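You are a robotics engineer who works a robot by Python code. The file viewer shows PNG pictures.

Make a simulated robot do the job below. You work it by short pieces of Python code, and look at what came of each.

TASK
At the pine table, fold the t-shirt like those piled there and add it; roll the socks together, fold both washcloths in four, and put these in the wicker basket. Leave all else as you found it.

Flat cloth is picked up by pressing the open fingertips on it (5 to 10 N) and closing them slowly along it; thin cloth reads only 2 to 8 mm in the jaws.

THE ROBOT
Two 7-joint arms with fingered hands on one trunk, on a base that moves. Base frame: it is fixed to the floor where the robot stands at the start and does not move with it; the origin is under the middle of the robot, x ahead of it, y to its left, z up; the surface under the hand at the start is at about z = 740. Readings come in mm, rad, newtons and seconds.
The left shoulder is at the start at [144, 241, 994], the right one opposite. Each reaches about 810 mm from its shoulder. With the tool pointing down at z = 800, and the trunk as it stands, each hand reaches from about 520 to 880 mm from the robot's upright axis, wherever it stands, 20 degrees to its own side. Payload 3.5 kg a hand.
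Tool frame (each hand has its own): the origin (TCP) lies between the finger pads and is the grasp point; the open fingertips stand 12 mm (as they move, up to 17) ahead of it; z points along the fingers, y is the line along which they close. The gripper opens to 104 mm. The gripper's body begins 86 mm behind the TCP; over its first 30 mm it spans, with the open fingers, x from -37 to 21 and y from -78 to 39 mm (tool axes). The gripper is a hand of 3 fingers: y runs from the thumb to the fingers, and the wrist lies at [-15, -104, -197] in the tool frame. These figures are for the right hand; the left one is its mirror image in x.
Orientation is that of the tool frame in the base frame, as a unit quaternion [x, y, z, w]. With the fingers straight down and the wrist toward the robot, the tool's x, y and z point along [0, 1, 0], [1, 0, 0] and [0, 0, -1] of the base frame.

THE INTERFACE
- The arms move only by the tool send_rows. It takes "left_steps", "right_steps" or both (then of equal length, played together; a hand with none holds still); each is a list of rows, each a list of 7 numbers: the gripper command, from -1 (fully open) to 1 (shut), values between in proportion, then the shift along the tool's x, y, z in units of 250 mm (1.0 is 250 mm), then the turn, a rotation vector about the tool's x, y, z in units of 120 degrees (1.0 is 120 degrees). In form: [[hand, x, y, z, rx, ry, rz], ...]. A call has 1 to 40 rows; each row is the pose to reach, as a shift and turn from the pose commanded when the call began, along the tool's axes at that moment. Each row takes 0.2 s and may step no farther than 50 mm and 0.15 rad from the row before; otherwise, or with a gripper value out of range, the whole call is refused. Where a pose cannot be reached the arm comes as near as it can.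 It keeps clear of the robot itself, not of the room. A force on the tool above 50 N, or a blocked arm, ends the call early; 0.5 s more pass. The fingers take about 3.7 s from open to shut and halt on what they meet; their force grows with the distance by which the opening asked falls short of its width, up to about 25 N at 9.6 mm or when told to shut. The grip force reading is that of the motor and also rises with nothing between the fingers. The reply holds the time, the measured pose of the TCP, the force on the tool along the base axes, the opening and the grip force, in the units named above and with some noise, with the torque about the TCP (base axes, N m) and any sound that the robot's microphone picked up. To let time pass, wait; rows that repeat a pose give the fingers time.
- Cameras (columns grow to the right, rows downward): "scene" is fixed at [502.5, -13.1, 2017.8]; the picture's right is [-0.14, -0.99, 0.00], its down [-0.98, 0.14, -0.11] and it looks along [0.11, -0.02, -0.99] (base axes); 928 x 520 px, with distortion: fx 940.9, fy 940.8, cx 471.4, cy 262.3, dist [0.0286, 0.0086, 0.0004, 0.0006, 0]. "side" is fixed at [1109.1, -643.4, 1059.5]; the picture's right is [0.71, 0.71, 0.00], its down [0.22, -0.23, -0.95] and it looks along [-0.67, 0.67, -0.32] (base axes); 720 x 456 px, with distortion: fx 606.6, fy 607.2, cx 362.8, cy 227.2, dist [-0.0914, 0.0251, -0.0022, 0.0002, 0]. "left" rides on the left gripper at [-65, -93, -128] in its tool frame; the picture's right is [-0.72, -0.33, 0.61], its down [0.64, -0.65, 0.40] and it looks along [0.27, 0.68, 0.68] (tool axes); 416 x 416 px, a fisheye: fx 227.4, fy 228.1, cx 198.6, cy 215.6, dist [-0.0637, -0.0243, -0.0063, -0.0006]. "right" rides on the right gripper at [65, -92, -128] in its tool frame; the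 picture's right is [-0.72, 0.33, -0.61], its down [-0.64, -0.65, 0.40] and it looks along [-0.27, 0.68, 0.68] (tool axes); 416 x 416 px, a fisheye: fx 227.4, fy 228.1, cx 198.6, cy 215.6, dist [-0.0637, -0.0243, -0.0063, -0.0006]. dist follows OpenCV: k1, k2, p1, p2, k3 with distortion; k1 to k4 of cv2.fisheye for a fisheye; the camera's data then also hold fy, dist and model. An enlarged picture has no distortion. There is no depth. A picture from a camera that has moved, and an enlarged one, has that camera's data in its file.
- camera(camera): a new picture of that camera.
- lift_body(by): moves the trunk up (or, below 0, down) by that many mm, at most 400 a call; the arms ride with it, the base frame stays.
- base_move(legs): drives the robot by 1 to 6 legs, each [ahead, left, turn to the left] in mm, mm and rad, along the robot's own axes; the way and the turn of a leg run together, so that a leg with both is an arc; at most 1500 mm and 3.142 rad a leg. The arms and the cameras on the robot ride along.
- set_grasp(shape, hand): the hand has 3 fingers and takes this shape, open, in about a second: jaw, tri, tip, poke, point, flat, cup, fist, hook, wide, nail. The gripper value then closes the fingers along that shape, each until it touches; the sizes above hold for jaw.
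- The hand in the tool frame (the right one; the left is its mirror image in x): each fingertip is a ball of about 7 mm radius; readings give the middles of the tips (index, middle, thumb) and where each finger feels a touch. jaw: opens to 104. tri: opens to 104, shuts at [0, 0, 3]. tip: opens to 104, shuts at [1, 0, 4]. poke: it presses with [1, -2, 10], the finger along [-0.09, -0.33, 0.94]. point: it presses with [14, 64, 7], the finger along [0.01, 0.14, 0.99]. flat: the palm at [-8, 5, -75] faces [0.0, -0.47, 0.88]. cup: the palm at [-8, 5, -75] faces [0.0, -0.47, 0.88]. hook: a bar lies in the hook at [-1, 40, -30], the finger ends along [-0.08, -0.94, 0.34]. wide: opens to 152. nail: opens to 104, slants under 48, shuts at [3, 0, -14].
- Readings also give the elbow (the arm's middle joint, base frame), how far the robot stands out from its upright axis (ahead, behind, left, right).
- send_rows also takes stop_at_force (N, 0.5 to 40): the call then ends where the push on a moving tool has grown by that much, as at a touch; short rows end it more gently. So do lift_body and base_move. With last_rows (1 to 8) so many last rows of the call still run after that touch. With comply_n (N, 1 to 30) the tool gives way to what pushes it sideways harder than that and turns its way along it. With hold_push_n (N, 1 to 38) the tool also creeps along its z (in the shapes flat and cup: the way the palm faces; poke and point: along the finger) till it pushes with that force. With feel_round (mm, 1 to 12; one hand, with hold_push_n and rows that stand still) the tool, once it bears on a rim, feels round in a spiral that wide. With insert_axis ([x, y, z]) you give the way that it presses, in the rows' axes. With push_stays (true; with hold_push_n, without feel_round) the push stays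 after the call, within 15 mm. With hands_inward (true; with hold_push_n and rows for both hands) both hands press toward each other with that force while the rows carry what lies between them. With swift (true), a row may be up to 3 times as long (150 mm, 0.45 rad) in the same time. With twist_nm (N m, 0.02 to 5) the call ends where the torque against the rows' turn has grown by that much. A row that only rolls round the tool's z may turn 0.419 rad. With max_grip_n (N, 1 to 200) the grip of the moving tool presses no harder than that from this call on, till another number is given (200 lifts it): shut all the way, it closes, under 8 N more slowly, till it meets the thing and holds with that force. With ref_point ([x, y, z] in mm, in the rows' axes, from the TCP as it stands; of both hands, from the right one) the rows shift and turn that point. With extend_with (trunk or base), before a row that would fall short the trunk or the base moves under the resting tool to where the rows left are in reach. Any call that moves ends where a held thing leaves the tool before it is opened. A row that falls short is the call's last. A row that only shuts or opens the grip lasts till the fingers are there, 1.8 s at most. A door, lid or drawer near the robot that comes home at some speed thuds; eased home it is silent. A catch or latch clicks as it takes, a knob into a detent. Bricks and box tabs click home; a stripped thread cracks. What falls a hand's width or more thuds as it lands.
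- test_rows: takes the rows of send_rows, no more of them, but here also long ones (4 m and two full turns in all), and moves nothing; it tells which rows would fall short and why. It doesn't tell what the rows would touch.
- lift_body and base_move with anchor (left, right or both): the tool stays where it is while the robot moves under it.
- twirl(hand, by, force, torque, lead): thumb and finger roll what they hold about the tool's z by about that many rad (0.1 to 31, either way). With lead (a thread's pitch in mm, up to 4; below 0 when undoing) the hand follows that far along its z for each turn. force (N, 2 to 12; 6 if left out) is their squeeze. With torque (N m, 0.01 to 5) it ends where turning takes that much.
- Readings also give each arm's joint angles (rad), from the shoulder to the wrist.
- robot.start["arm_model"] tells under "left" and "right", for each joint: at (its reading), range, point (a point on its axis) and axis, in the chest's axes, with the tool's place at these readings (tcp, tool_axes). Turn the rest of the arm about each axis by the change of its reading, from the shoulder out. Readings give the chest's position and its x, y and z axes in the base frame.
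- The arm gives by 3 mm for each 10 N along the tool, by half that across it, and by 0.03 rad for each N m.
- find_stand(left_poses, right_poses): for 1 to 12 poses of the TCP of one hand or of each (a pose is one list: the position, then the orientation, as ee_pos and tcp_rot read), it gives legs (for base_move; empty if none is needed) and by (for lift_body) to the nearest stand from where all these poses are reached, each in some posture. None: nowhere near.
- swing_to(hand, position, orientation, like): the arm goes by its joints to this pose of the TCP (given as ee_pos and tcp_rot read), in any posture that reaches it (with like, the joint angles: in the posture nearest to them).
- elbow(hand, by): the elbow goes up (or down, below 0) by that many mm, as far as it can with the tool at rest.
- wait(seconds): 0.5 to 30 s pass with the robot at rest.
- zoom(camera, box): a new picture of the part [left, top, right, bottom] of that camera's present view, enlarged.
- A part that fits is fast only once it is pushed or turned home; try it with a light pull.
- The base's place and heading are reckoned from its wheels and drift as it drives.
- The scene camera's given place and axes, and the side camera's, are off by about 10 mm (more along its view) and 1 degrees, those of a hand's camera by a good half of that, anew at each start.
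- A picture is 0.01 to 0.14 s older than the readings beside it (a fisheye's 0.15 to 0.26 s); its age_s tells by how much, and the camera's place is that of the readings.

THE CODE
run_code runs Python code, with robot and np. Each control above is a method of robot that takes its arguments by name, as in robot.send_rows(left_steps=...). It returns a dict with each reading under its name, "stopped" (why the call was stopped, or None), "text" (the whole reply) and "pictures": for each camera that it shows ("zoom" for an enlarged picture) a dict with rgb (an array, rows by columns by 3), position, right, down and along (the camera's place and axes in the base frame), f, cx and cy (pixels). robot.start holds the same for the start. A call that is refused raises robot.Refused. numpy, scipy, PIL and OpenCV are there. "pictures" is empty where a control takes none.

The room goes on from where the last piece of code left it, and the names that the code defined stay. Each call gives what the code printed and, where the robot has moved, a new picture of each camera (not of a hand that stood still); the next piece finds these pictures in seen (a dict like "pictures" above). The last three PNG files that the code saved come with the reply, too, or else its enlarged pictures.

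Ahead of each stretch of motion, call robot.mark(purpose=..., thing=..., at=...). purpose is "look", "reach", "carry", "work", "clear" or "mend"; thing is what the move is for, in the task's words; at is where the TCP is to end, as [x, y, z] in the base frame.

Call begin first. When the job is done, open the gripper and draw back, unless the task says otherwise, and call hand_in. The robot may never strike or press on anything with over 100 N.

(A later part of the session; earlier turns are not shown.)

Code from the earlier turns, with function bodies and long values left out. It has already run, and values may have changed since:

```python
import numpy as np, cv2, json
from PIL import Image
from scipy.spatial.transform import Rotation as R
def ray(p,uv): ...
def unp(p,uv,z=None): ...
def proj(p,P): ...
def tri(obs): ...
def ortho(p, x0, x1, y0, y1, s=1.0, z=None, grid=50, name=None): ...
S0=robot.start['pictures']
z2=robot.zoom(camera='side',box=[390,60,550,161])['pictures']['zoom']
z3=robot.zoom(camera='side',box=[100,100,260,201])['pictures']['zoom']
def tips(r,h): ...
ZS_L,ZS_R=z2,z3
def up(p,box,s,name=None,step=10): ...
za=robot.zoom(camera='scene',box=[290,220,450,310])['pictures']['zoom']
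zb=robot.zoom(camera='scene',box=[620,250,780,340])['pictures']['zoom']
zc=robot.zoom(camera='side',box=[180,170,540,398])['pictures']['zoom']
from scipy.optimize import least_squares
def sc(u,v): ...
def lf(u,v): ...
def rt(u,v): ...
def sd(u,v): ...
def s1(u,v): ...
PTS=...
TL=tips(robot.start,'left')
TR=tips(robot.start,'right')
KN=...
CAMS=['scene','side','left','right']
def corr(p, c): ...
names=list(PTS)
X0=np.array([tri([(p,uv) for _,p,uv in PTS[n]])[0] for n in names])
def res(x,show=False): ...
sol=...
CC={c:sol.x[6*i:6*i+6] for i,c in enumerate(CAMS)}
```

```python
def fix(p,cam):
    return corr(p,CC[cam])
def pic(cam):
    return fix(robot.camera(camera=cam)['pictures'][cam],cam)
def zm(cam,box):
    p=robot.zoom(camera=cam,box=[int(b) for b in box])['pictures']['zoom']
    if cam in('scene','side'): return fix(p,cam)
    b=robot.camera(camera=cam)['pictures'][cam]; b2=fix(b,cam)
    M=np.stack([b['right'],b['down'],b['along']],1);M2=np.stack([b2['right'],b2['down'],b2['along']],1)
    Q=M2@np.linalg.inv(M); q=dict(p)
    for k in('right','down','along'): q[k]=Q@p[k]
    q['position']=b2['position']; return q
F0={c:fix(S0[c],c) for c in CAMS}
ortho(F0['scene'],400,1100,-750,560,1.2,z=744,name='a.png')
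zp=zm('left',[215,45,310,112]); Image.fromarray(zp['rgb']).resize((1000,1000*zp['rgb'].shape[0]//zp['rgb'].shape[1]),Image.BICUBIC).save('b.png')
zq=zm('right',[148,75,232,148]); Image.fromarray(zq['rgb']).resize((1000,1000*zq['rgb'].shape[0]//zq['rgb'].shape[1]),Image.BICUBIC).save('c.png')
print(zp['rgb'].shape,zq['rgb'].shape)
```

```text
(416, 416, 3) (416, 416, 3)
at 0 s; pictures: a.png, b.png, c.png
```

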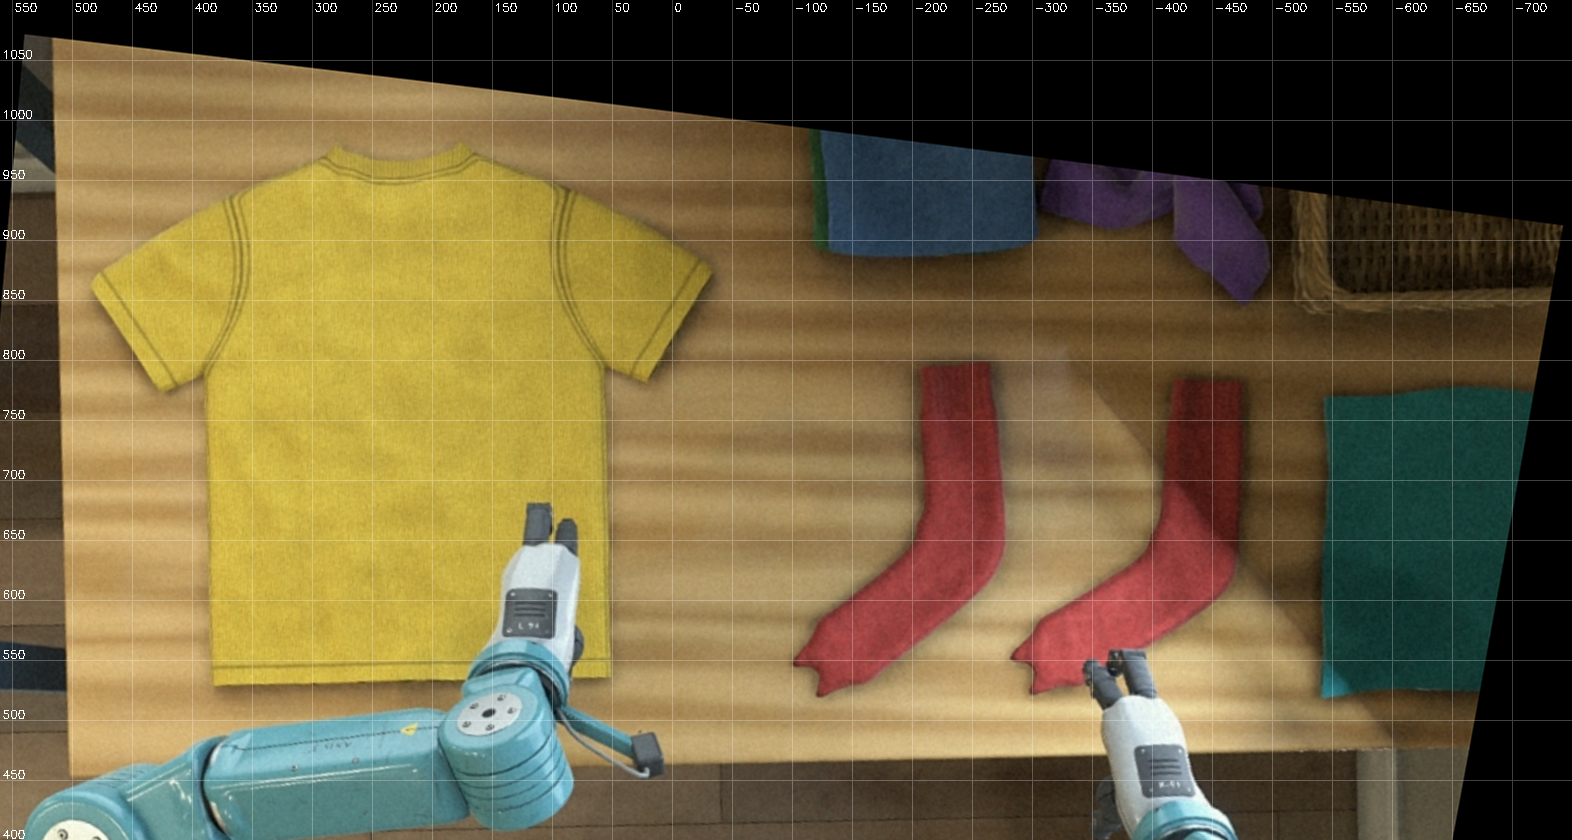

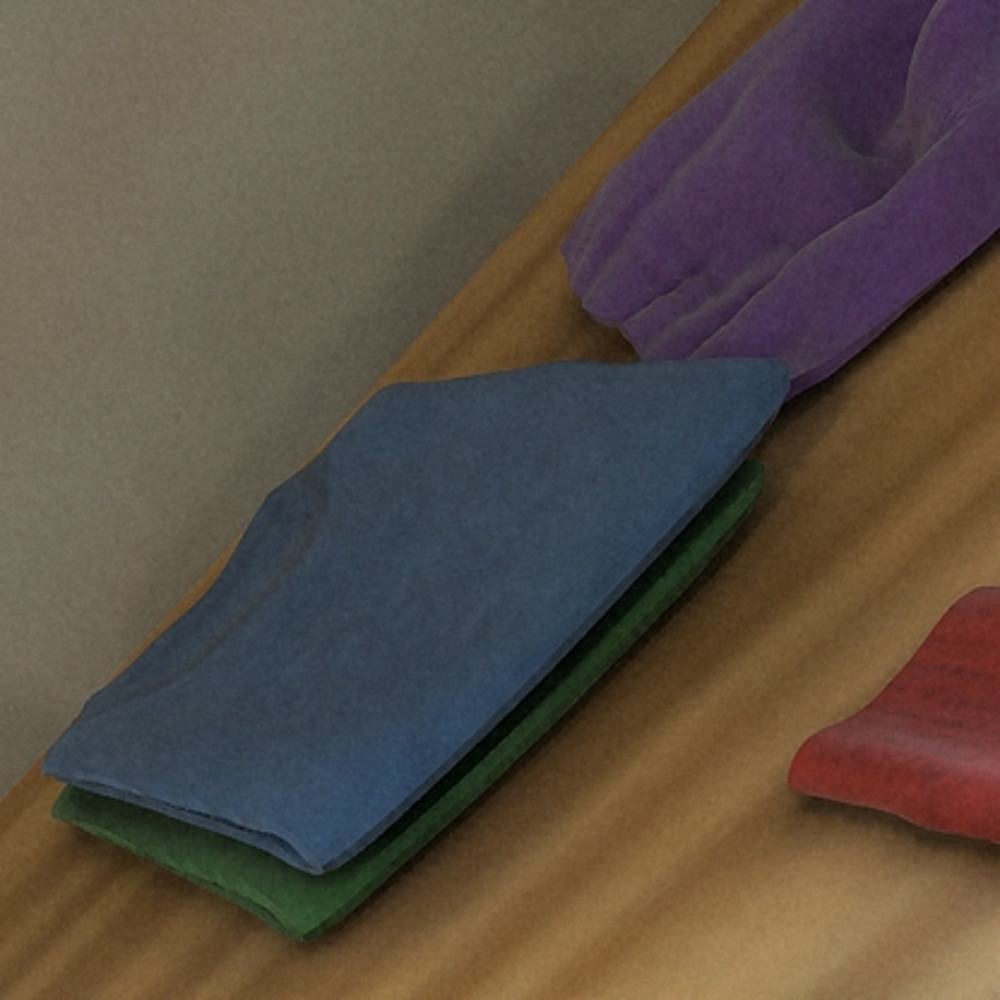

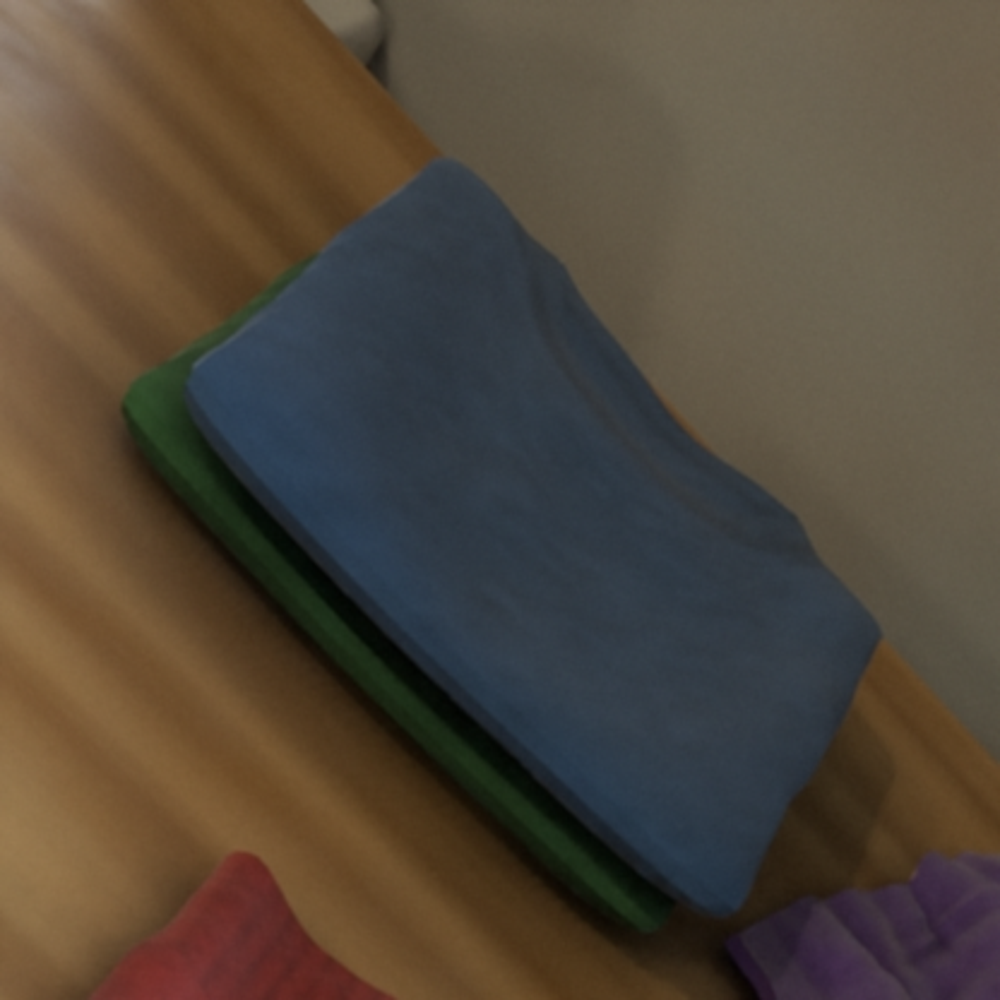

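```python
k=.416
for n,a,b in [('nl',(322,868),(192,375)),('nr',(788,365),(735,905)),('fl',(47,768),(447,160)),('fr',(385,388),(880,632)),('gnl',(305,935),(125,405)),('gnr',(762,470),(655,928)),('neckL',(95,695),(565,265)),('neckR',(270,495),(800,518))]:
    print(n,tri([(zp,np.array(a)*k),(zq,np.array(b)*k)]))
print(unp(F0['left'],np.array([[590,300],[400,497],[870,110]])/3))
print(unp(F0['right'],np.array([[560,250],[700,370],[888,1117],[912,970],[888,1075]])/3))
print(tri([(F0['left'],np.array([840,64])/3),(F0['right'],np.array([840,442])/3)]))
print(unp(F0['scene'],np.array([[1722,655],[1780,980],[1768,650]])/2,0))
print(unp(F0['scene'],np.array([[950,990],[812,1038],[1100,1038]])/2,200))
def Q(yaw=0,tilt=0,roll=0):
    # fingers down, wrist toward robot; tilt>0: fingertips swing toward the hand's forward (tool y); yaw about base z
    B=R.from_matrix(np.array([[0,1,0],[1,0,0],[0,0,-1]]).T)
    return R.from_euler('z',yaw,degrees=True)*R.from_euler('x',roll,degrees=True)*R.from_euler('y',-tilt,degrees=True)*B
def P7(p,q): return list(map(float,p))+list(map(float,q.as_quat()))
print(robot.find_stand(left_poses=[P7([545,70,750],Q(0)),P7([545,220,750],Q(0))],right_poses=[P7([880,0,750],Q(0)),P7([880,290,750],Q(0))])['text'])
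print(robot.find_stand(left_poses=[P7([1030,-150,800],Q(0,20))],right_poses=[P7([1030,-280,800],Q(0,20))])['text'])
```

```text
nl (array([ 887.083, -129.891,  765.64 ]), [1.7, 1.7])
nr (array([ 895.   , -298.896,  768.022]), [0.4, 0.4])
fl (array([1065.297, -116.054,  771.255]), [0.4, 0.4])
fr (array([1076.986, -289.307,  768.181]), [0.6, 0.6])
gnl (array([ 895.117, -119.14 ,  745.094]), [0.4, 0.4])
gnr (array([ 897.207, -289.091,  747.08 ]), [0.8, 0.8])
neckL (array([1094.235, -153.031,  764.469]), [0.5, 0.5])
neckR (array([1105.497, -249.798,  761.58 ]), [0.2, 0.2])
[[1156.529  -44.122  740.   ]
 [1139.805  249.268  740.   ]
 [1143.526 -502.571  740.   ]]
[[1148.681 -108.532  740.   ]
 [1160.079 -334.087  740.   ]
 [ 481.679 -820.592  740.   ]
 [ 639.878 -806.469  740.   ]
 [ 523.983 -797.652  740.   ]]
(array([1130.866, -501.51 ,  822.611]), [2.6, 2.6])
[[ 453.745 -894.321   -0.   ]
 [ 109.326 -894.225    0.   ]
 [ 452.747 -944.103    0.   ]]
[[ 240.601  -24.727  200.   ]
 [ 214.12   110.146  200.   ]
 [ 177.913 -159.577  200.   ]]
legs: [[150.0, 75.0, 0.0], [0.0, 0.0, 0.524]]
by: 0.0
legs: [[375.0, -225.0, 0.0]]
by: 100.0
at 0 s; pictures: scene, side
```

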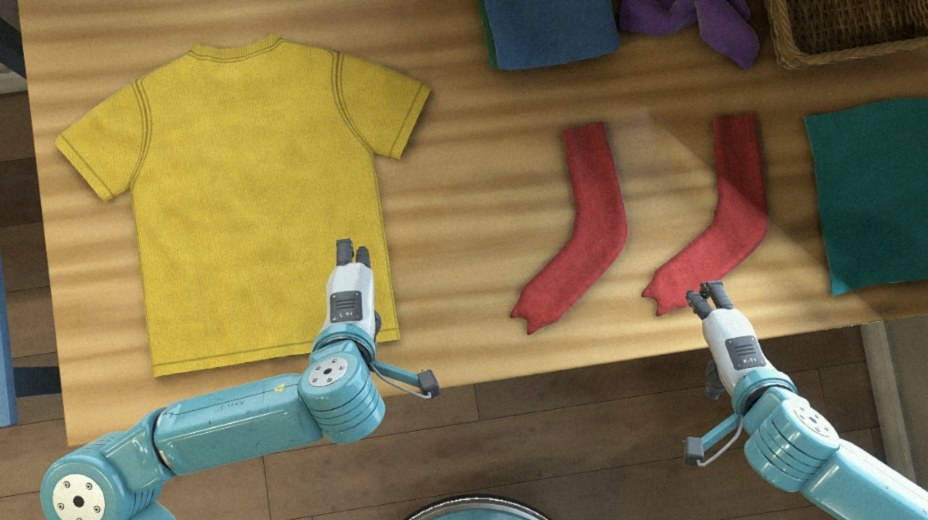

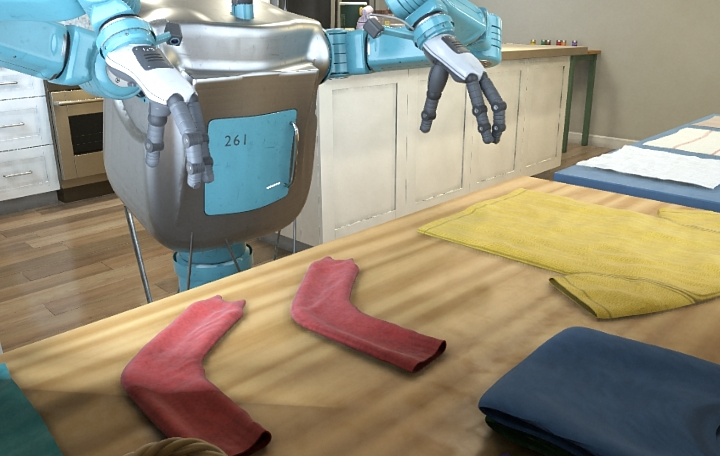

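```python
AM=robot.start['arm_model']
def rod(a,t):
    K=np.array([[0,-a[2],a[1]],[a[2],0,-a[0]],[-a[1],a[0],0]]); return np.eye(3)+np.sin(t)*K+(1-np.cos(t))*K@K
ARM={h:dict(at=np.array(AM[h]['at']),rg=np.array(AM[h]['range']),pt=np.array(AM[h]['point']),ax=np.array(AM[h]['axis'])/np.linalg.norm(AM[h]['axis'],axis=1,keepdims=True),tcp=np.array(AM[h]['tcp']),T=R.from_matrix(np.array(AM[h]['tool_axes']).T).as_matrix()) for h in('left','right')}
def fk(h,q):
    A=ARM[h];M=np.eye(3);t=np.zeros(3);P=[];Z=[]
    for i in range(7):
        P.append(M@A['pt'][i]+t);Z.append(M@A['ax'][i])
        Ri=rod(A['ax'][i],q[i]-A['at'][i]); t=t+M@(A['pt'][i]-Ri@A['pt'][i]); M=M@Ri
    return M@A['tcp']+t,M@A['T'],np.array(P),np.array(Z)
def chest(base,bow=20.27):
    b=np.radians(bow); Rz=R.from_euler('z',base[2]).as_matrix()
    return np.array([base[0],base[1],663.])+Rz@np.array([360*np.sin(b),0,360*np.cos(b)]),Rz@R.from_euler('y',b).as_matrix()
def ik(h,p,rot,ch,q0,it=60):
    A=ARM[h];pc=ch[1].T@(np.array(p)-ch[0]);Rc=ch[1].T@rot.as_matrix();q=np.array(q0,float)
    mid=A['rg'].mean(1);half=(A['rg'][:,1]-A['rg'][:,0])/2
    for k in range(it):
        x,M,P,Z=fk(h,q); e=np.r_[(pc-x)/300,cv2.Rodrigues(Rc@M.T)[0].ravel()]
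        J=np.r_[np.cross(Z,x-P).T/300,Z.T]
        Ji=J.T@np.linalg.inv(J@J.T+1e-3*np.eye(6)); u=(q-mid)/half
        dq=Ji@e+((np.eye(7)-Ji@J)@(-0.3*u**5/half) if k<it-8 else 0)
        dq*=min(1,.35/max(1e-9,np.abs(dq).max())); q=np.clip(q+dq,A['rg'][:,0],A['rg'][:,1])
    x,M,P,Z=fk(h,q); err=np.linalg.norm(pc-x)+300*np.linalg.norm(cv2.Rodrigues(Rc@M.T)[0])
    return q,err,np.minimum(q-A['rg'][:,0],A['rg'][:,1]-q),(ch[1]@P.T).T+ch[0]
def chk(h,poses,base,bow=20.27,q0=None,v=True):
    q=np.array(q0 if q0 is not None else ST[h+'_joint angles']); ch=chest(base,bow); out=[]
    for p,r in poses:
        q,e,m,P=ik(h,p,r,ch,q); out.append((e,m.min()))
        if v: print(' ',h,np.round(p),'err %.0f'%e,'margin %.2f j%d'%(m.min(),m.argmin()+1),'elbow',np.round(P[3]),'q',np.round(q,2))
    return out
ST=robot.start
for h in('left','right'):
    x,M,P,Z=fk(h,ST[h+'_joint angles']);c=chest([0,0,0]);print(c[1]@x+c[0])
for bx in (100,150):
    print(bx)
    chk('right',[([855,20,750],Q(90)),([855,130,850],Q(90,-10)),([853,250,765],Q(90,-30))],[bx,220,0])
    chk('left',[([552,80,750],Q(-90)),([552,130,800],Q(-90,15)),([550,190,765],Q(-90,30))],[bx,220,0])
```

```text
[583.184  82.007 901.904]
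[ 480.    -317.265  899.634]
100
  right [855  20 750] err 348 margin 0.00 j1 elbow [ 511. -161. 1011.] q [-1.15  2.57  1.57  0.03  2.23 -1.7  -1.9 ]
  right [855 130 850] err 611 margin 0.00 j1 elbow [ 512. -161. 1006.] q [-1.15  2.57  1.4   0.03  2.02 -2.01 -2.67]
  right [853 250 765] err 878 margin 0.00 j1 elbow [ 511. -162. 1002.] q [-1.15  2.57  1.23  0.03  1.86 -2.01 -3.  ]
  left [552  80 750] err 0 margin 0.50 j2 elbow [538. 462. 924.] q [ 1.68  0.1  -1.47  1.69  1.34 -1.03 -0.  ]
  left [552 130 800] err 0 margin 0.55 j4 elbow [518. 551. 902.] q [ 1.58  0.39 -1.29  1.96  1.4  -0.91 -0.1 ]
  left [550 190 765] err 0 margin 0.46 j4 elbow [445. 628. 841.] q [ 1.23  0.67 -1.13  2.06  1.61 -0.7  -0.57]
150
  right [855  20 750] err 168 margin 0.00 j1 elbow [ 561. -162. 1003.] q [-1.15  2.57  1.27  0.6   2.48 -1.32 -1.52]
  right [855 130 850] err 278 margin 0.00 j2 elbow [ 559. -161. 1033.] q [-1.06  2.57  1.46  0.8   2.14 -1.38 -1.04]
  right [853 250 765] err 520 margin 0.00 j1 elbow [ 562. -161. 1008.] q [-1.15  2.57  1.44  0.95  1.76 -1.38 -0.57]
  left [552  80 750] err 0 margin 0.50 j2 elbow [588. 462. 923.] q [ 1.68  0.1  -1.5   1.87  1.23 -1.05  0.2 ]
  left [552 130 800] err 0 margin 0.37 j4 elbow [567. 555. 903.] q [ 1.58  0.41 -1.34  2.15  1.25 -0.91  0.12]
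  left [550 190 765] err 0 margin 0.27 j4 elbow [488. 647. 856.] q [ 1.27  0.75 -1.27  2.24  1.42 -0.58 -0.34]
at 0 s; pictures: none, as the robot has not moved
```

```python
QL=np.array([1.7,0.4,-1.3,1.7,1.2,-1.2,0.3])
def best(h,p,r,base,bow=20.27,n=12):
    rng=np.random.default_rng(0);A=ARM[h];o=[]
    for i in range(n):
        q0=QL if i==0 else rng.uniform(A['rg'][:,0],A['rg'][:,1])
        q,e,m,P=ik(h,p,r,chest(base,bow),q0,100); o.append((round(e),-round(m.min(),2),np.round(q,2).tolist(),np.round(P[3]).tolist()))
    o.sort(); return o
for o in best('right',[855,20,750],Q(90),[130,220,0])[:6]: print(o)
for bx in (110,150):
    print(bx)
    chk('right',[([855,20,750],Q(90)),([855,130,850],Q(90,-10)),([853,250,765],Q(90,-20))],[bx,220,0],q0=QL)
    chk('right',[([548,350,750],Q(90)),([548,300,800],Q(90,15)),([548,245,765],Q(90,30))],[bx,220,0],q0=QL)
```

```text
(22, np.float64(-0.0), [1.85, 0.09, 1.78, 0.03, -1.13, -1.57, -1.72], [570.0, -76.0, 966.0])
(23, np.float64(-0.35), [1.75, 0.26, -1.02, 0.38, 1.68, -1.55, -1.51], [569.0, -76.0, 957.0])
(24, np.float64(-0.35), [1.74, 0.26, -0.96, 0.38, 1.62, -1.56, -1.5], [569.0, -75.0, 956.0])
(26, np.float64(-0.29), [1.89, -0.11, 1.77, 0.46, -1.12, -1.66, -1.92], [576.0, -15.0, 978.0])
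(26, np.float64(-0.0), [1.84, 0.12, -0.7, 0.03, -1.81, 1.57, 1.45], [576.0, -37.0, 989.0])
(26, np.float64(-0.0), [1.85, 0.12, -1.73, 0.03, -0.74, 1.55, 1.45], [575.0, -29.0, 966.0])
110
  right [855  20 750] err 41 margin 0.15 j4 elbow [554. -49. 972.] q [ 1.81  0.18 -1.12  0.18  1.77 -1.52 -1.61]
  right [855 130 850] err 48 margin 0.00 j4 elbow [ 547.   41. 1035.] q [ 2.03 -0.12 -1.19  0.03  1.66 -1.59 -1.39]
  right [853 250 765] err 86 margin 0.00 j4 elbow [526. 112. 991.] q [ 1.88 -0.36 -1.29  0.03  1.52 -1.42 -1.2 ]
  right [548 350 750] err 0 margin 0.53 j2 elbow [545. -32. 913.] q [ 1.64  0.13 -1.44  1.78  1.29 -1.07  0.04]
  right [548 300 800] err 0 margin 0.48 j4 elbow [ 523. -121.  897.] q [ 1.55  0.43 -1.27  2.04  1.37 -0.93 -0.06]
  right [548 245 765] err 0 margin 0.41 j4 elbow [ 448. -196.  842.] q [ 1.21  0.7  -1.14  2.11  1.58 -0.68 -0.54]
150
  right [855  20 750] err 0 margin 0.27 j4 elbow [591. -68. 962.] q [ 1.77  0.24 -1.07  0.31  1.73 -1.55 -1.55]
  right [855 130 850] err 4 margin 0.11 j4 elbow [ 590.   29. 1032.] q [ 2.01 -0.08 -1.15  0.14  1.63 -1.6  -1.32]
  right [853 250 765] err 42 margin 0.07 j2 elbow [570. 104. 989.] q [ 1.88 -0.33 -1.3   0.14  1.54 -1.42 -1.12]
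  right [548 350 750] err 0 margin 0.53 j2 elbow [585. -31. 912.] q [ 1.64  0.13 -1.47  1.91  1.2  -1.09  0.2 ]
  right [548 300 800] err 0 margin 0.33 j4 elbow [ 561. -124.  898.] q [ 1.55  0.44 -1.31  2.18  1.25 -0.93  0.12]
  right [548 245 765] err 0 margin 0.26 j4 elbow [ 483. -210.  853.] q [ 1.25  0.77 -1.25  2.26  1.43 -0.59 -0.36]
at 0 s; pictures: none, as the robot has not moved
```

```python
for bx in (190,):
    chk('right',[([855,20,750],Q(80)),([855,130,850],Q(85,0)),([853,250,765],Q(90,-10))],[bx,220,0],q0=QL)
    chk('right',[([548,350,750],Q(90)),([548,300,800],Q(90,15)),([548,245,765],Q(90,30))],[bx,220,0],q0=QL)
def upd(r):
    global ST
    ST=dict(ST); ST.update({k:v for k,v in r.items()}); return r
def rep(r=None):
    r=r or ST
    print('t',r.get('time'),'stopped',r.get('stopped'),'base',r.get('robot x, y, heading'),'chest',r.get('chest position'))
    for h in('left','right'):
        if h+'_ee_pos' in r: print(' ',h,r[h+'_ee_pos'],'w',r[h+'_grip_width'],'gf',r[h+'_gripper_force'],'F',r[h+'_wrist_force'],'q',np.round(r[h+'_joint angles'],2),'elb',r[h+'_elbow'])
robot.mark(purpose='reach',thing='t-shirt',at=[773,302,902])
r=upd(robot.base_move(legs=[[190,220,0]])); print(r['text'])
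```

```text
right [855  20 750] err 0 margin 0.68 j6 elbow [ 587. -173.  926.] q [ 1.62  0.61 -1.13  1.1   1.77 -1.32 -1.02]
  right [855 130 850] err 0 margin 0.60 j6 elbow [ 623. -108.  981.] q [ 1.84  0.38 -1.18  1.04  1.8  -1.41 -0.85]
  right [853 250 765] err 0 margin 0.31 j2 elbow [631.  34. 969.] q [ 1.82 -0.09 -1.31  0.59  1.66 -1.35 -0.95]
  right [548 350 750] err 0 margin 0.48 j4 elbow [625. -25. 911.] q [ 1.64  0.11 -1.5   2.03  1.12 -1.11  0.36]
  right [548 300 800] err 0 margin 0.20 j4 elbow [ 603. -121.  898.] q [ 1.56  0.43 -1.36  2.31  1.12 -0.95  0.3 ]
  right [548 245 765] err 0 margin 0.12 j4 elbow [ 518. -219.  858.] q [ 1.26  0.81 -1.34  2.4   1.2  -0.55 -0.14]
time: 2.3
left_ee_pos: [775.6, 295.8, 901.8]
left_tcp_rot: [0.708, 0.706, -0.001, -0.001]
left_wrist_force: [0.4, -0.5, -0.3]
left_moment: [0.06, 0.03, 0.03]
left_grip_width: 103.7
left_gripper_force: 0.2
left_shape: jaw
left_fingertips: [[-6.5, 57.4, 3.7], [11.4, 59.0, 4.5], [-0.2, -58.9, 1.7]]
left_joint angles: [1.998, 0.496, -1.299, 1.922, 1.094, -1.714, 1.321]
left_elbow: [614.0, 574.0, 1022.0]
right_ee_pos: [670.9, -102.8, 899.1]
right_tcp_rot: [0.708, 0.706, 0.0, 0.0]
right_wrist_force: [-0.3, -0.3, -0.1]
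right_moment: [0.05, -0.09, 0.02]
right_grip_width: 103.7
right_gripper_force: 0.0
right_shape: jaw
right_fingertips: [[5.8, 58.1, 3.7], [-10.7, 58.2, 4.0], [0.7, -58.4, 1.7]]
right_joint angles: [0.354, 1.895, 0.284, 2.381, 1.471, -1.119, 0.984]
right_elbow: [361.0, -309.0, 1098.0]
trunk travel left (down, up): [-95.0, 659.0]
robot x, y, heading: [194.4, 213.6, -0.002]
stands out: [660.0, 240.0, 420.0, 600.0]
chest position: [316.9, 215.6, 1000.5]
chest axes: [[0.938, -0.0031, -0.3467], [0.0032, 1.0, -0.0001], [0.3466, -0.001, 0.938]]
at 2 s; pictures: scene, right, left, side
```

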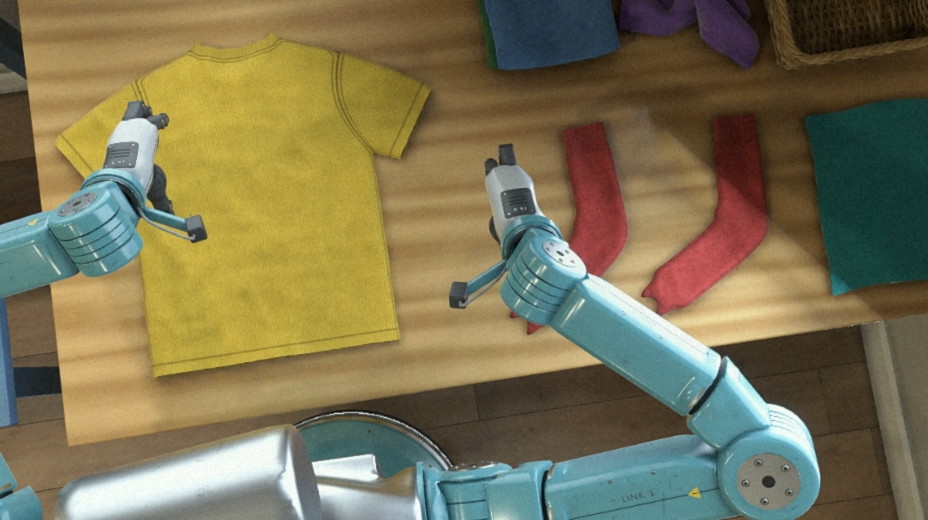

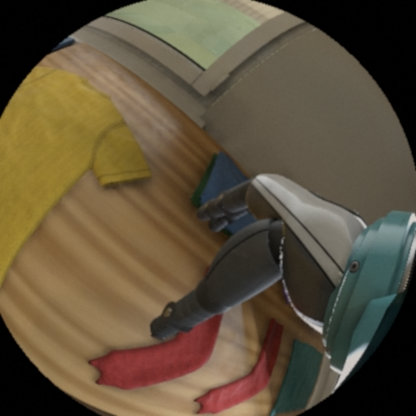

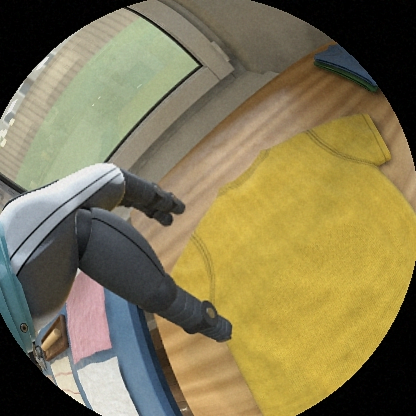

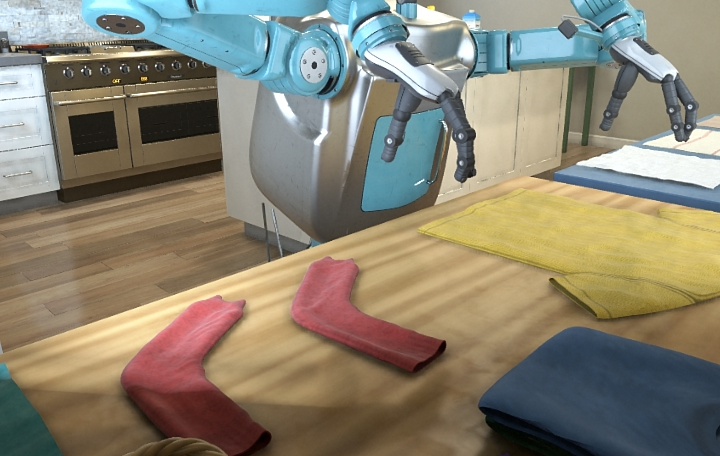

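```python
OFF=np.zeros(3)   # true = told + OFF
def showtips(cams=('scene','side'),hands=('left','right'),name='a.png',half=45):
    rows_=[]
    for cam in cams:
        ims=[]
        for h in hands:
            T=tips(ST,h)+OFF; c=proj(F0[cam],T).mean(0); H,W=F0[cam]['rgb'].shape[:2]
            hw=half*W/H; l=np.clip(c[0]-hw,0,W-2*hw); t=np.clip(c[1]-half,0,H-2*half)
            z=zm(cam,[l,t,l+2*hw,t+2*half]); im=z['rgb'].copy()
            for P,uv in zip(T,proj(z,T)):
                rr=7*z['f']/((P-z['position'])@z['along']); cv2.circle(im,tuple(int(round(a)) for a in uv),int(rr),(255,0,255),1,cv2.LINE_AA)
            print(cam,h,'mm/px %.3f'%(((T[0]-z['position'])@z['along'])/z['f']*im.shape[1]/720))
            ims.append(cv2.resize(im,(720,int(720*im.shape[0]/im.shape[1])),interpolation=cv2.INTER_AREA))
        rows_.append(np.hstack(ims))
    Image.fromarray(np.vstack(rows_)).save(name)
showtips(half=55)
from scipy.spatial.transform import Slerp
from scipy.interpolate import CubicSpline, PchipInterpolator
GR={'left':-1.,'right':-1.}
def gv(w): return float(np.clip(1-w/52.,-1,1))
def cur(h): return np.array(ST[h+'_ee_pos'])+OFF,R.from_quat(ST[h+'_tcp_rot'])
def curve(h,wps):
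    # wps: list of (pos,rot or None,grip or None) at equal parameter steps; gives a function of s in 0..1
    p0,r0=cur(h); P=[p0];Rs=[r0];G=[GR[h]]
    for w in wps:
        P.append(np.array(w[0],float) if w[0] is not None else P[-1]);Rs.append(w[1] if len(w)>1 and w[1] is not None else Rs[-1]);G.append(w[2] if len(w)>2 and w[2] is not None else G[-1])
    t=np.linspace(0,1,len(P)); fp=PchipInterpolator(t,np.array(P)); fr=Slerp(t,R.concatenate(Rs))
    return lambda s:(fp(s),fr(np.clip(s,0,1)),np.interp(s,t,G))
def torows(h,P,Rs,G):
    p0,r0=cur(h); d=r0.inv().apply(P-p0)/250; rv=(r0.inv()*Rs).as_rotvec()/np.radians(120)
    return np.c_[np.clip(G,-1,1),d,rv].tolist()
def plan(L=None,Rr=None,v=35.,w=0.13,ease=True,hold=0,nmin=1,gs=0.108):
    fs={h:curve(h,x) for h,x in(('left',L),('right',Rr)) if x}
    s=np.linspace(0,1,401); cost=np.zeros(400)
    for h,f in fs.items():
        P,Rs,G=f(s)
        cost=np.maximum.reduce([cost,np.linalg.norm(np.diff(P,axis=0),axis=1)/v,(Rs[:-1].inv()*Rs[1:]).magnitude()/w,np.abs(np.diff(G))/gs])
    c=np.r_[0,np.cumsum(cost+1e-7)]; tot=c[-1]
    n=max(nmin,int(np.ceil(tot+(1.5 if ease else 0)-1e-3)))
    wt=np.ones(n)
    if ease and n>=4: wt[0]=.5; wt[-1]=.3; wt[-2]=.7
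    u=np.cumsum(wt)/wt.sum(); ss=np.interp(u*tot,c,s); ss=np.r_[ss,np.ones(hold)]
    out={}
    for h,f in fs.items():
        out[h+'_steps']=torows(h,*f(ss))
    return out
def test(L=None,Rr=None,**k):
    a=plan(L,Rr,**k); n=len(list(a.values())[0])
    if n>40: a={h:[x[int(i)] for i in np.linspace(0,n-1,40)] for h,x in a.items()}
    r=robot.test_rows(**a); print(n,'rows:',r['text']); return r
def send(a,quiet=False,**kw):
    r=upd(robot.send_rows(**a,**kw))
    for k,x in a.items(): GR[k[:-6]]=x[-1][0]
    if not quiet:
        rep(r)
        ex=[l for l in r['text'].split('\n') if not any(l.startswith(p) for p in('left_','right_','time','trunk travel','robot x','stands out','chest '))]
        if ex: print('  >>',' | '.join(ex))
    return r
def go(L=None,Rr=None,v=35.,w=0.13,ease=True,hold=0,nmin=1,gs=0.108,quiet=False,**kw):
    return send(plan(L,Rr,v,w,ease,hold,nmin,gs),quiet,**kw)
test(L=[([640,170,860],Q(-55),gv(60)),([552,78,785],Q(-90),gv(32))],Rr=[([790,-30,860],Q(45),gv(60)),([855,16,785],Q(80),gv(36))]);
```

```text
scene left mm/px 0.331
scene right mm/px 0.333
side left mm/px 0.366
side right mm/px 0.271
15 rows: every row is in reach
left fingertips at the last pose, as now bent (base frame): [[546.0, 20.0, 782.0], [563.0, 19.0, 781.0], [552.0, 137.0, 783.0]]
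right fingertips at the last pose, as now bent (base frame): [[859.0, 74.0, 782.0], [876.0, 72.0, 781.0], [845.0, -42.0, 783.0]]
at 2 s; pictures: scene, side, a.png
```

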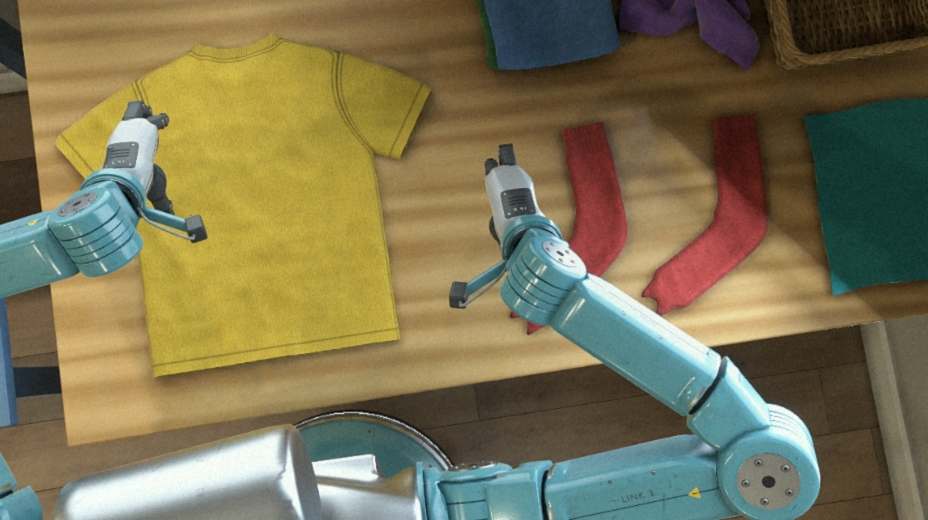

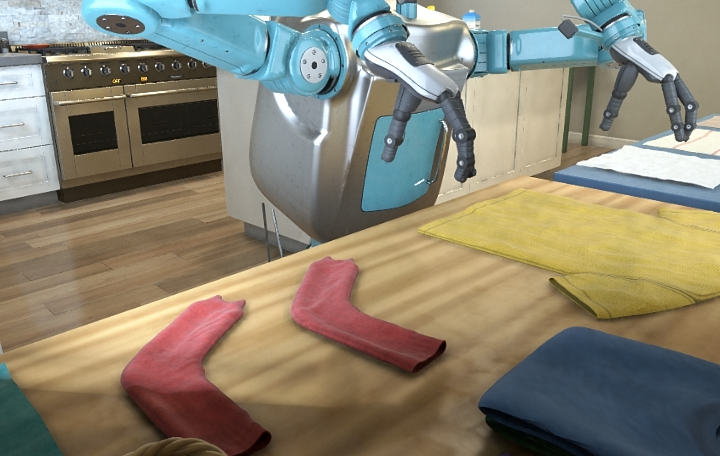

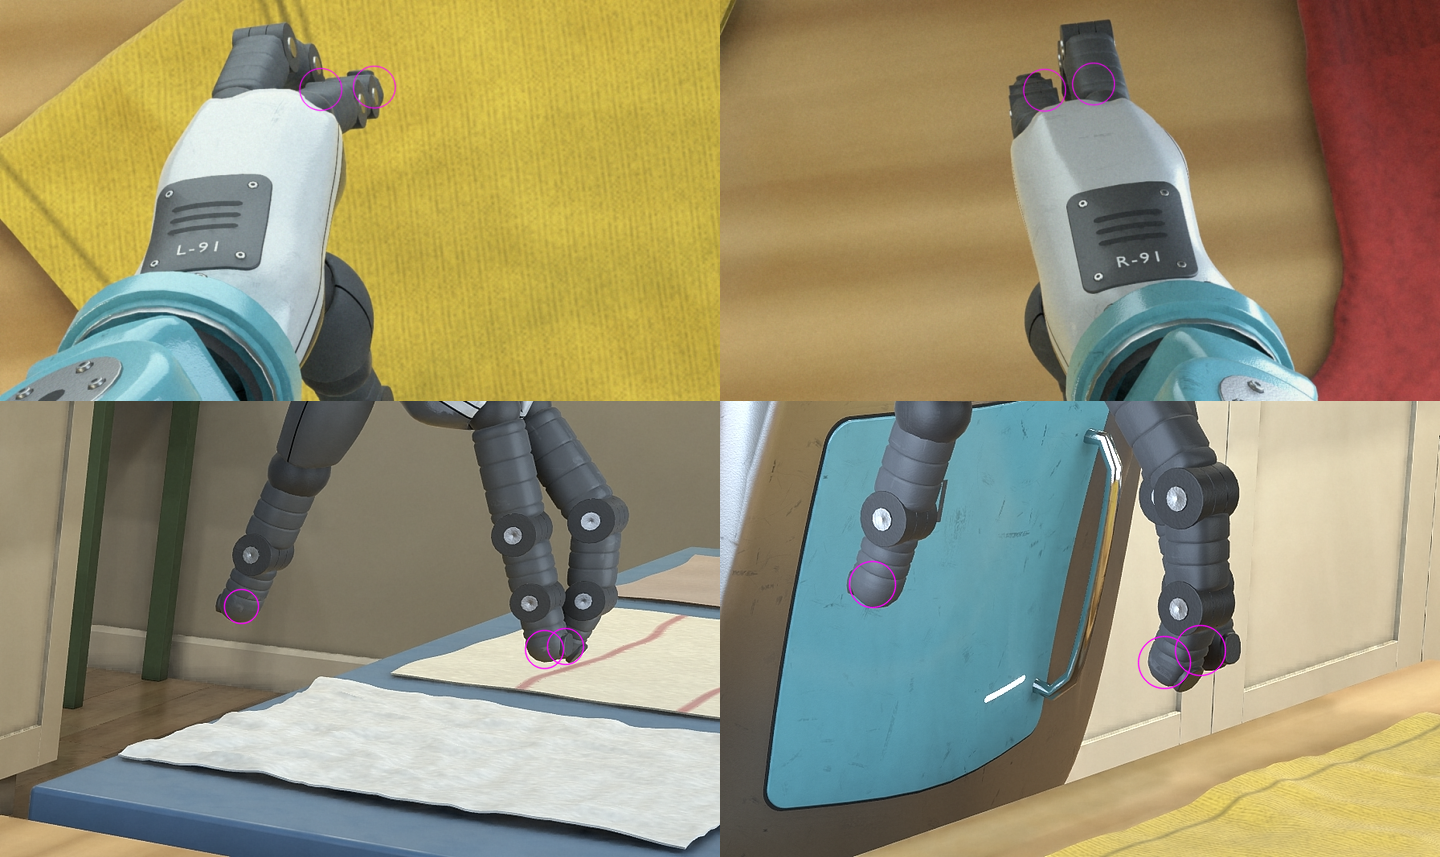

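```python
OFF=np.array([-1,3.5,0.])
robot.mark(purpose='reach',thing='t-shirt right sleeve and hem corner',at=[856,14,762])
go(L=[([640,170,865],Q(-55),gv(66)),([556,82,800],Q(-90),gv(36)),([554,79,763],Q(-90),gv(30))],
   Rr=[([790,-30,865],Q(45),gv(68)),([854,13,800],Q(80),gv(40)),([856,14,763],Q(80),gv(34))],hold=1)
print(tips(ST,'left')+OFF,tips(ST,'right')+OFF)
showtips(half=40)
```

```text
t 6.0 stopped None base [194.7, 214.0, -0.002] chest [317.0, 215.8, 1000.8]
  left [555.3, 75.7, 762.6] w 29.4 gf 0.0 F [-0.4, -0.5, 0.4] q [ 1.69  0.08 -1.5   2.    1.16 -1.11  0.37] elb [632.0, 451.0, 926.0]
  right [857.5, 10.7, 762.8] w 33.2 gf 0.1 F [-0.4, -0.1, 0.4] q [-1.08  2.52  1.16  1.1   2.45 -1.03 -1.22] elb [594.0, -180.0, 1019.0]
  >> left joints allow a turn about the tool's z of: [1.745, -0.349] | right joints allow a turn about the tool's z of: [0.698, 0.0]
[[548.316  57.185 757.92 ]
 [565.416  57.354 757.923]
 [553.824 102.404 759.844]] [[854.469  38.544 759.117]
 [871.57   36.479 758.048]
 [851.563 -10.314 759.611]]
scene left mm/px 0.266
scene right mm/px 0.272
side left mm/px 0.274
side right mm/px 0.220
at 6 s; pictures: scene, right, left, side, a.png
```

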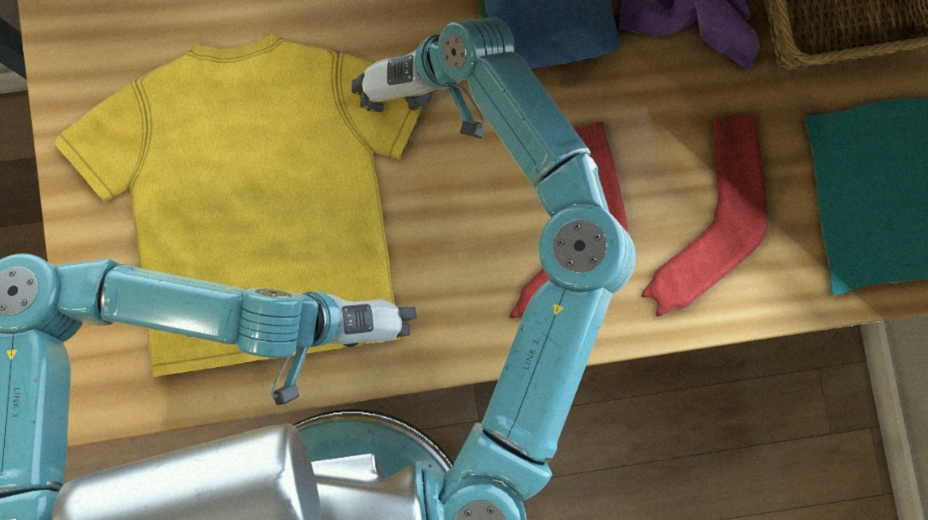

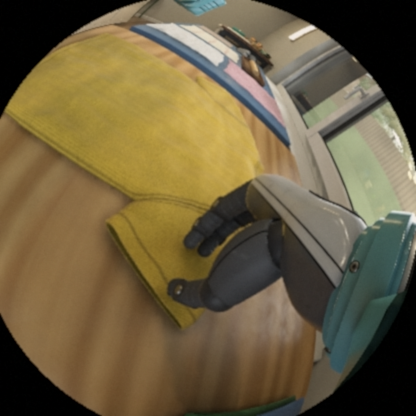

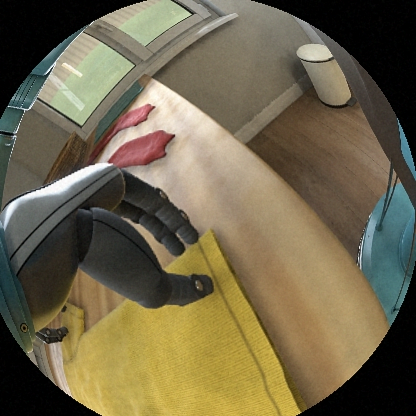

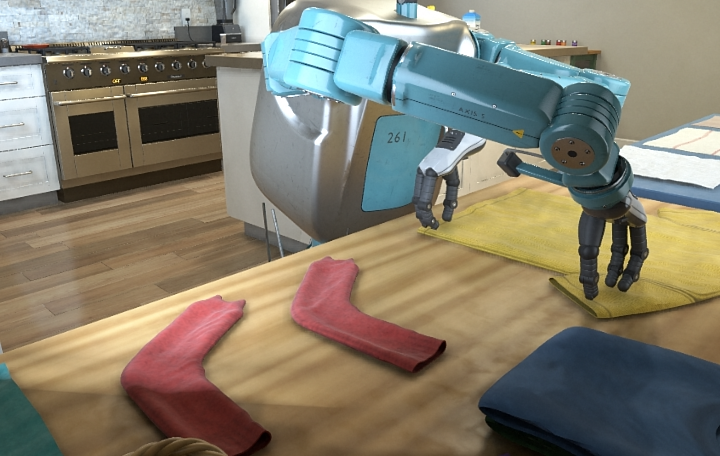

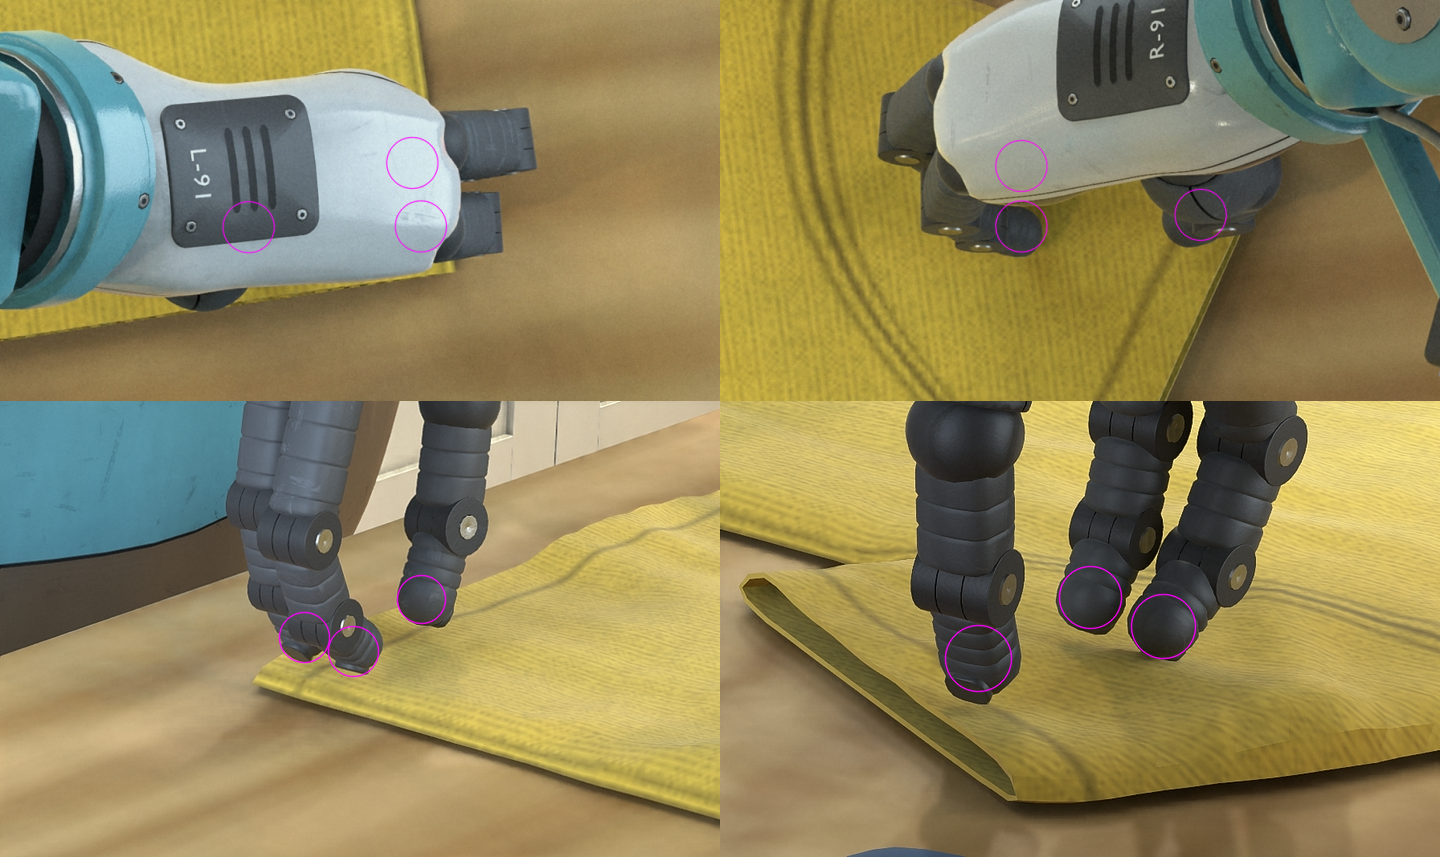

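```python
r=robot.test_rows(**plan(L=[([554,110,815],Q(-90,10)),([552,185,765],Q(-90,25))],Rr=[([855,130,850],Q(85)),([853,240,765],Q(90,-10))]))
print(r['text'])
print(ST['text'])
```

```text
right hand would fall short: row 3, 4, 5, 6, 7, 8, 9, 10 (row 3: joint 1, 2 at its end (1 is at the shoulder); short by 12.0 mm and 0.017 rad; another posture of the arm reaches the last pose; with extend_with the robot looks for a place from which the rows are in reach)
left fingertips at the last pose, as now bent (base frame): [[547.0, 160.0, 771.0], [564.0, 160.0, 771.0], [553.0, 201.0, 753.0]]
right fingertips at the last pose, as now bent (base frame): [[847.0, 259.0, 757.0], [864.0, 259.0, 758.0], [853.0, 211.0, 767.0]]
time: 6.0
left_ee_pos: [555.3, 75.7, 762.6]
left_tcp_rot: [1.0, 0.002, 0.003, -0.001]
left_wrist_force: [-0.4, -0.5, 0.4]
left_moment: [0.13, -0.07, 0.03]
left_grip_width: 29.4
left_gripper_force: 0.0
left_shape: jaw
left_fingertips: [[-6.1, 22.0, 4.6], [11.0, 21.9, 4.7], [-0.4, -23.2, 2.8]]
left_joint angles: [1.691, 0.079, -1.499, 1.998, 1.155, -1.107, 0.368]
left_elbow: [632.0, 451.0, 926.0]
right_ee_pos: [857.5, 10.7, 762.8]
right_tcp_rot: [0.089, 0.996, 0.0, -0.002]
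right_wrist_force: [-0.4, -0.1, 0.4]
right_moment: [-0.04, -0.09, -0.03]
right_grip_width: 33.2
right_gripper_force: 0.1
right_shape: jaw
right_fingertips: [[6.3, 23.6, 3.7], [-10.9, 24.6, 4.7], [0.5, -25.0, 3.2]]
right_joint angles: [-1.077, 2.52, 1.155, 1.096, 2.452, -1.03, -1.222]
right_elbow: [594.0, -180.0, 1019.0]
left joints allow a turn about the tool's z of: [1.745, -0.349]
right joints allow a turn about the tool's z of: [0.698, 0.0]
trunk travel left (down, up): [-95.0, 659.0]
robot x, y, heading: [194.7, 214.0, -0.002]
stands out: [710.0, 240.0, 300.0, 470.0]
chest position: [317.0, 215.8, 1000.8]
chest axes: [[0.9382, -0.0031, -0.3462], [0.0033, 1.0, 0.0], [0.3462, -0.0011, 0.9382]]
at 6 s; pictures: scene, side
```

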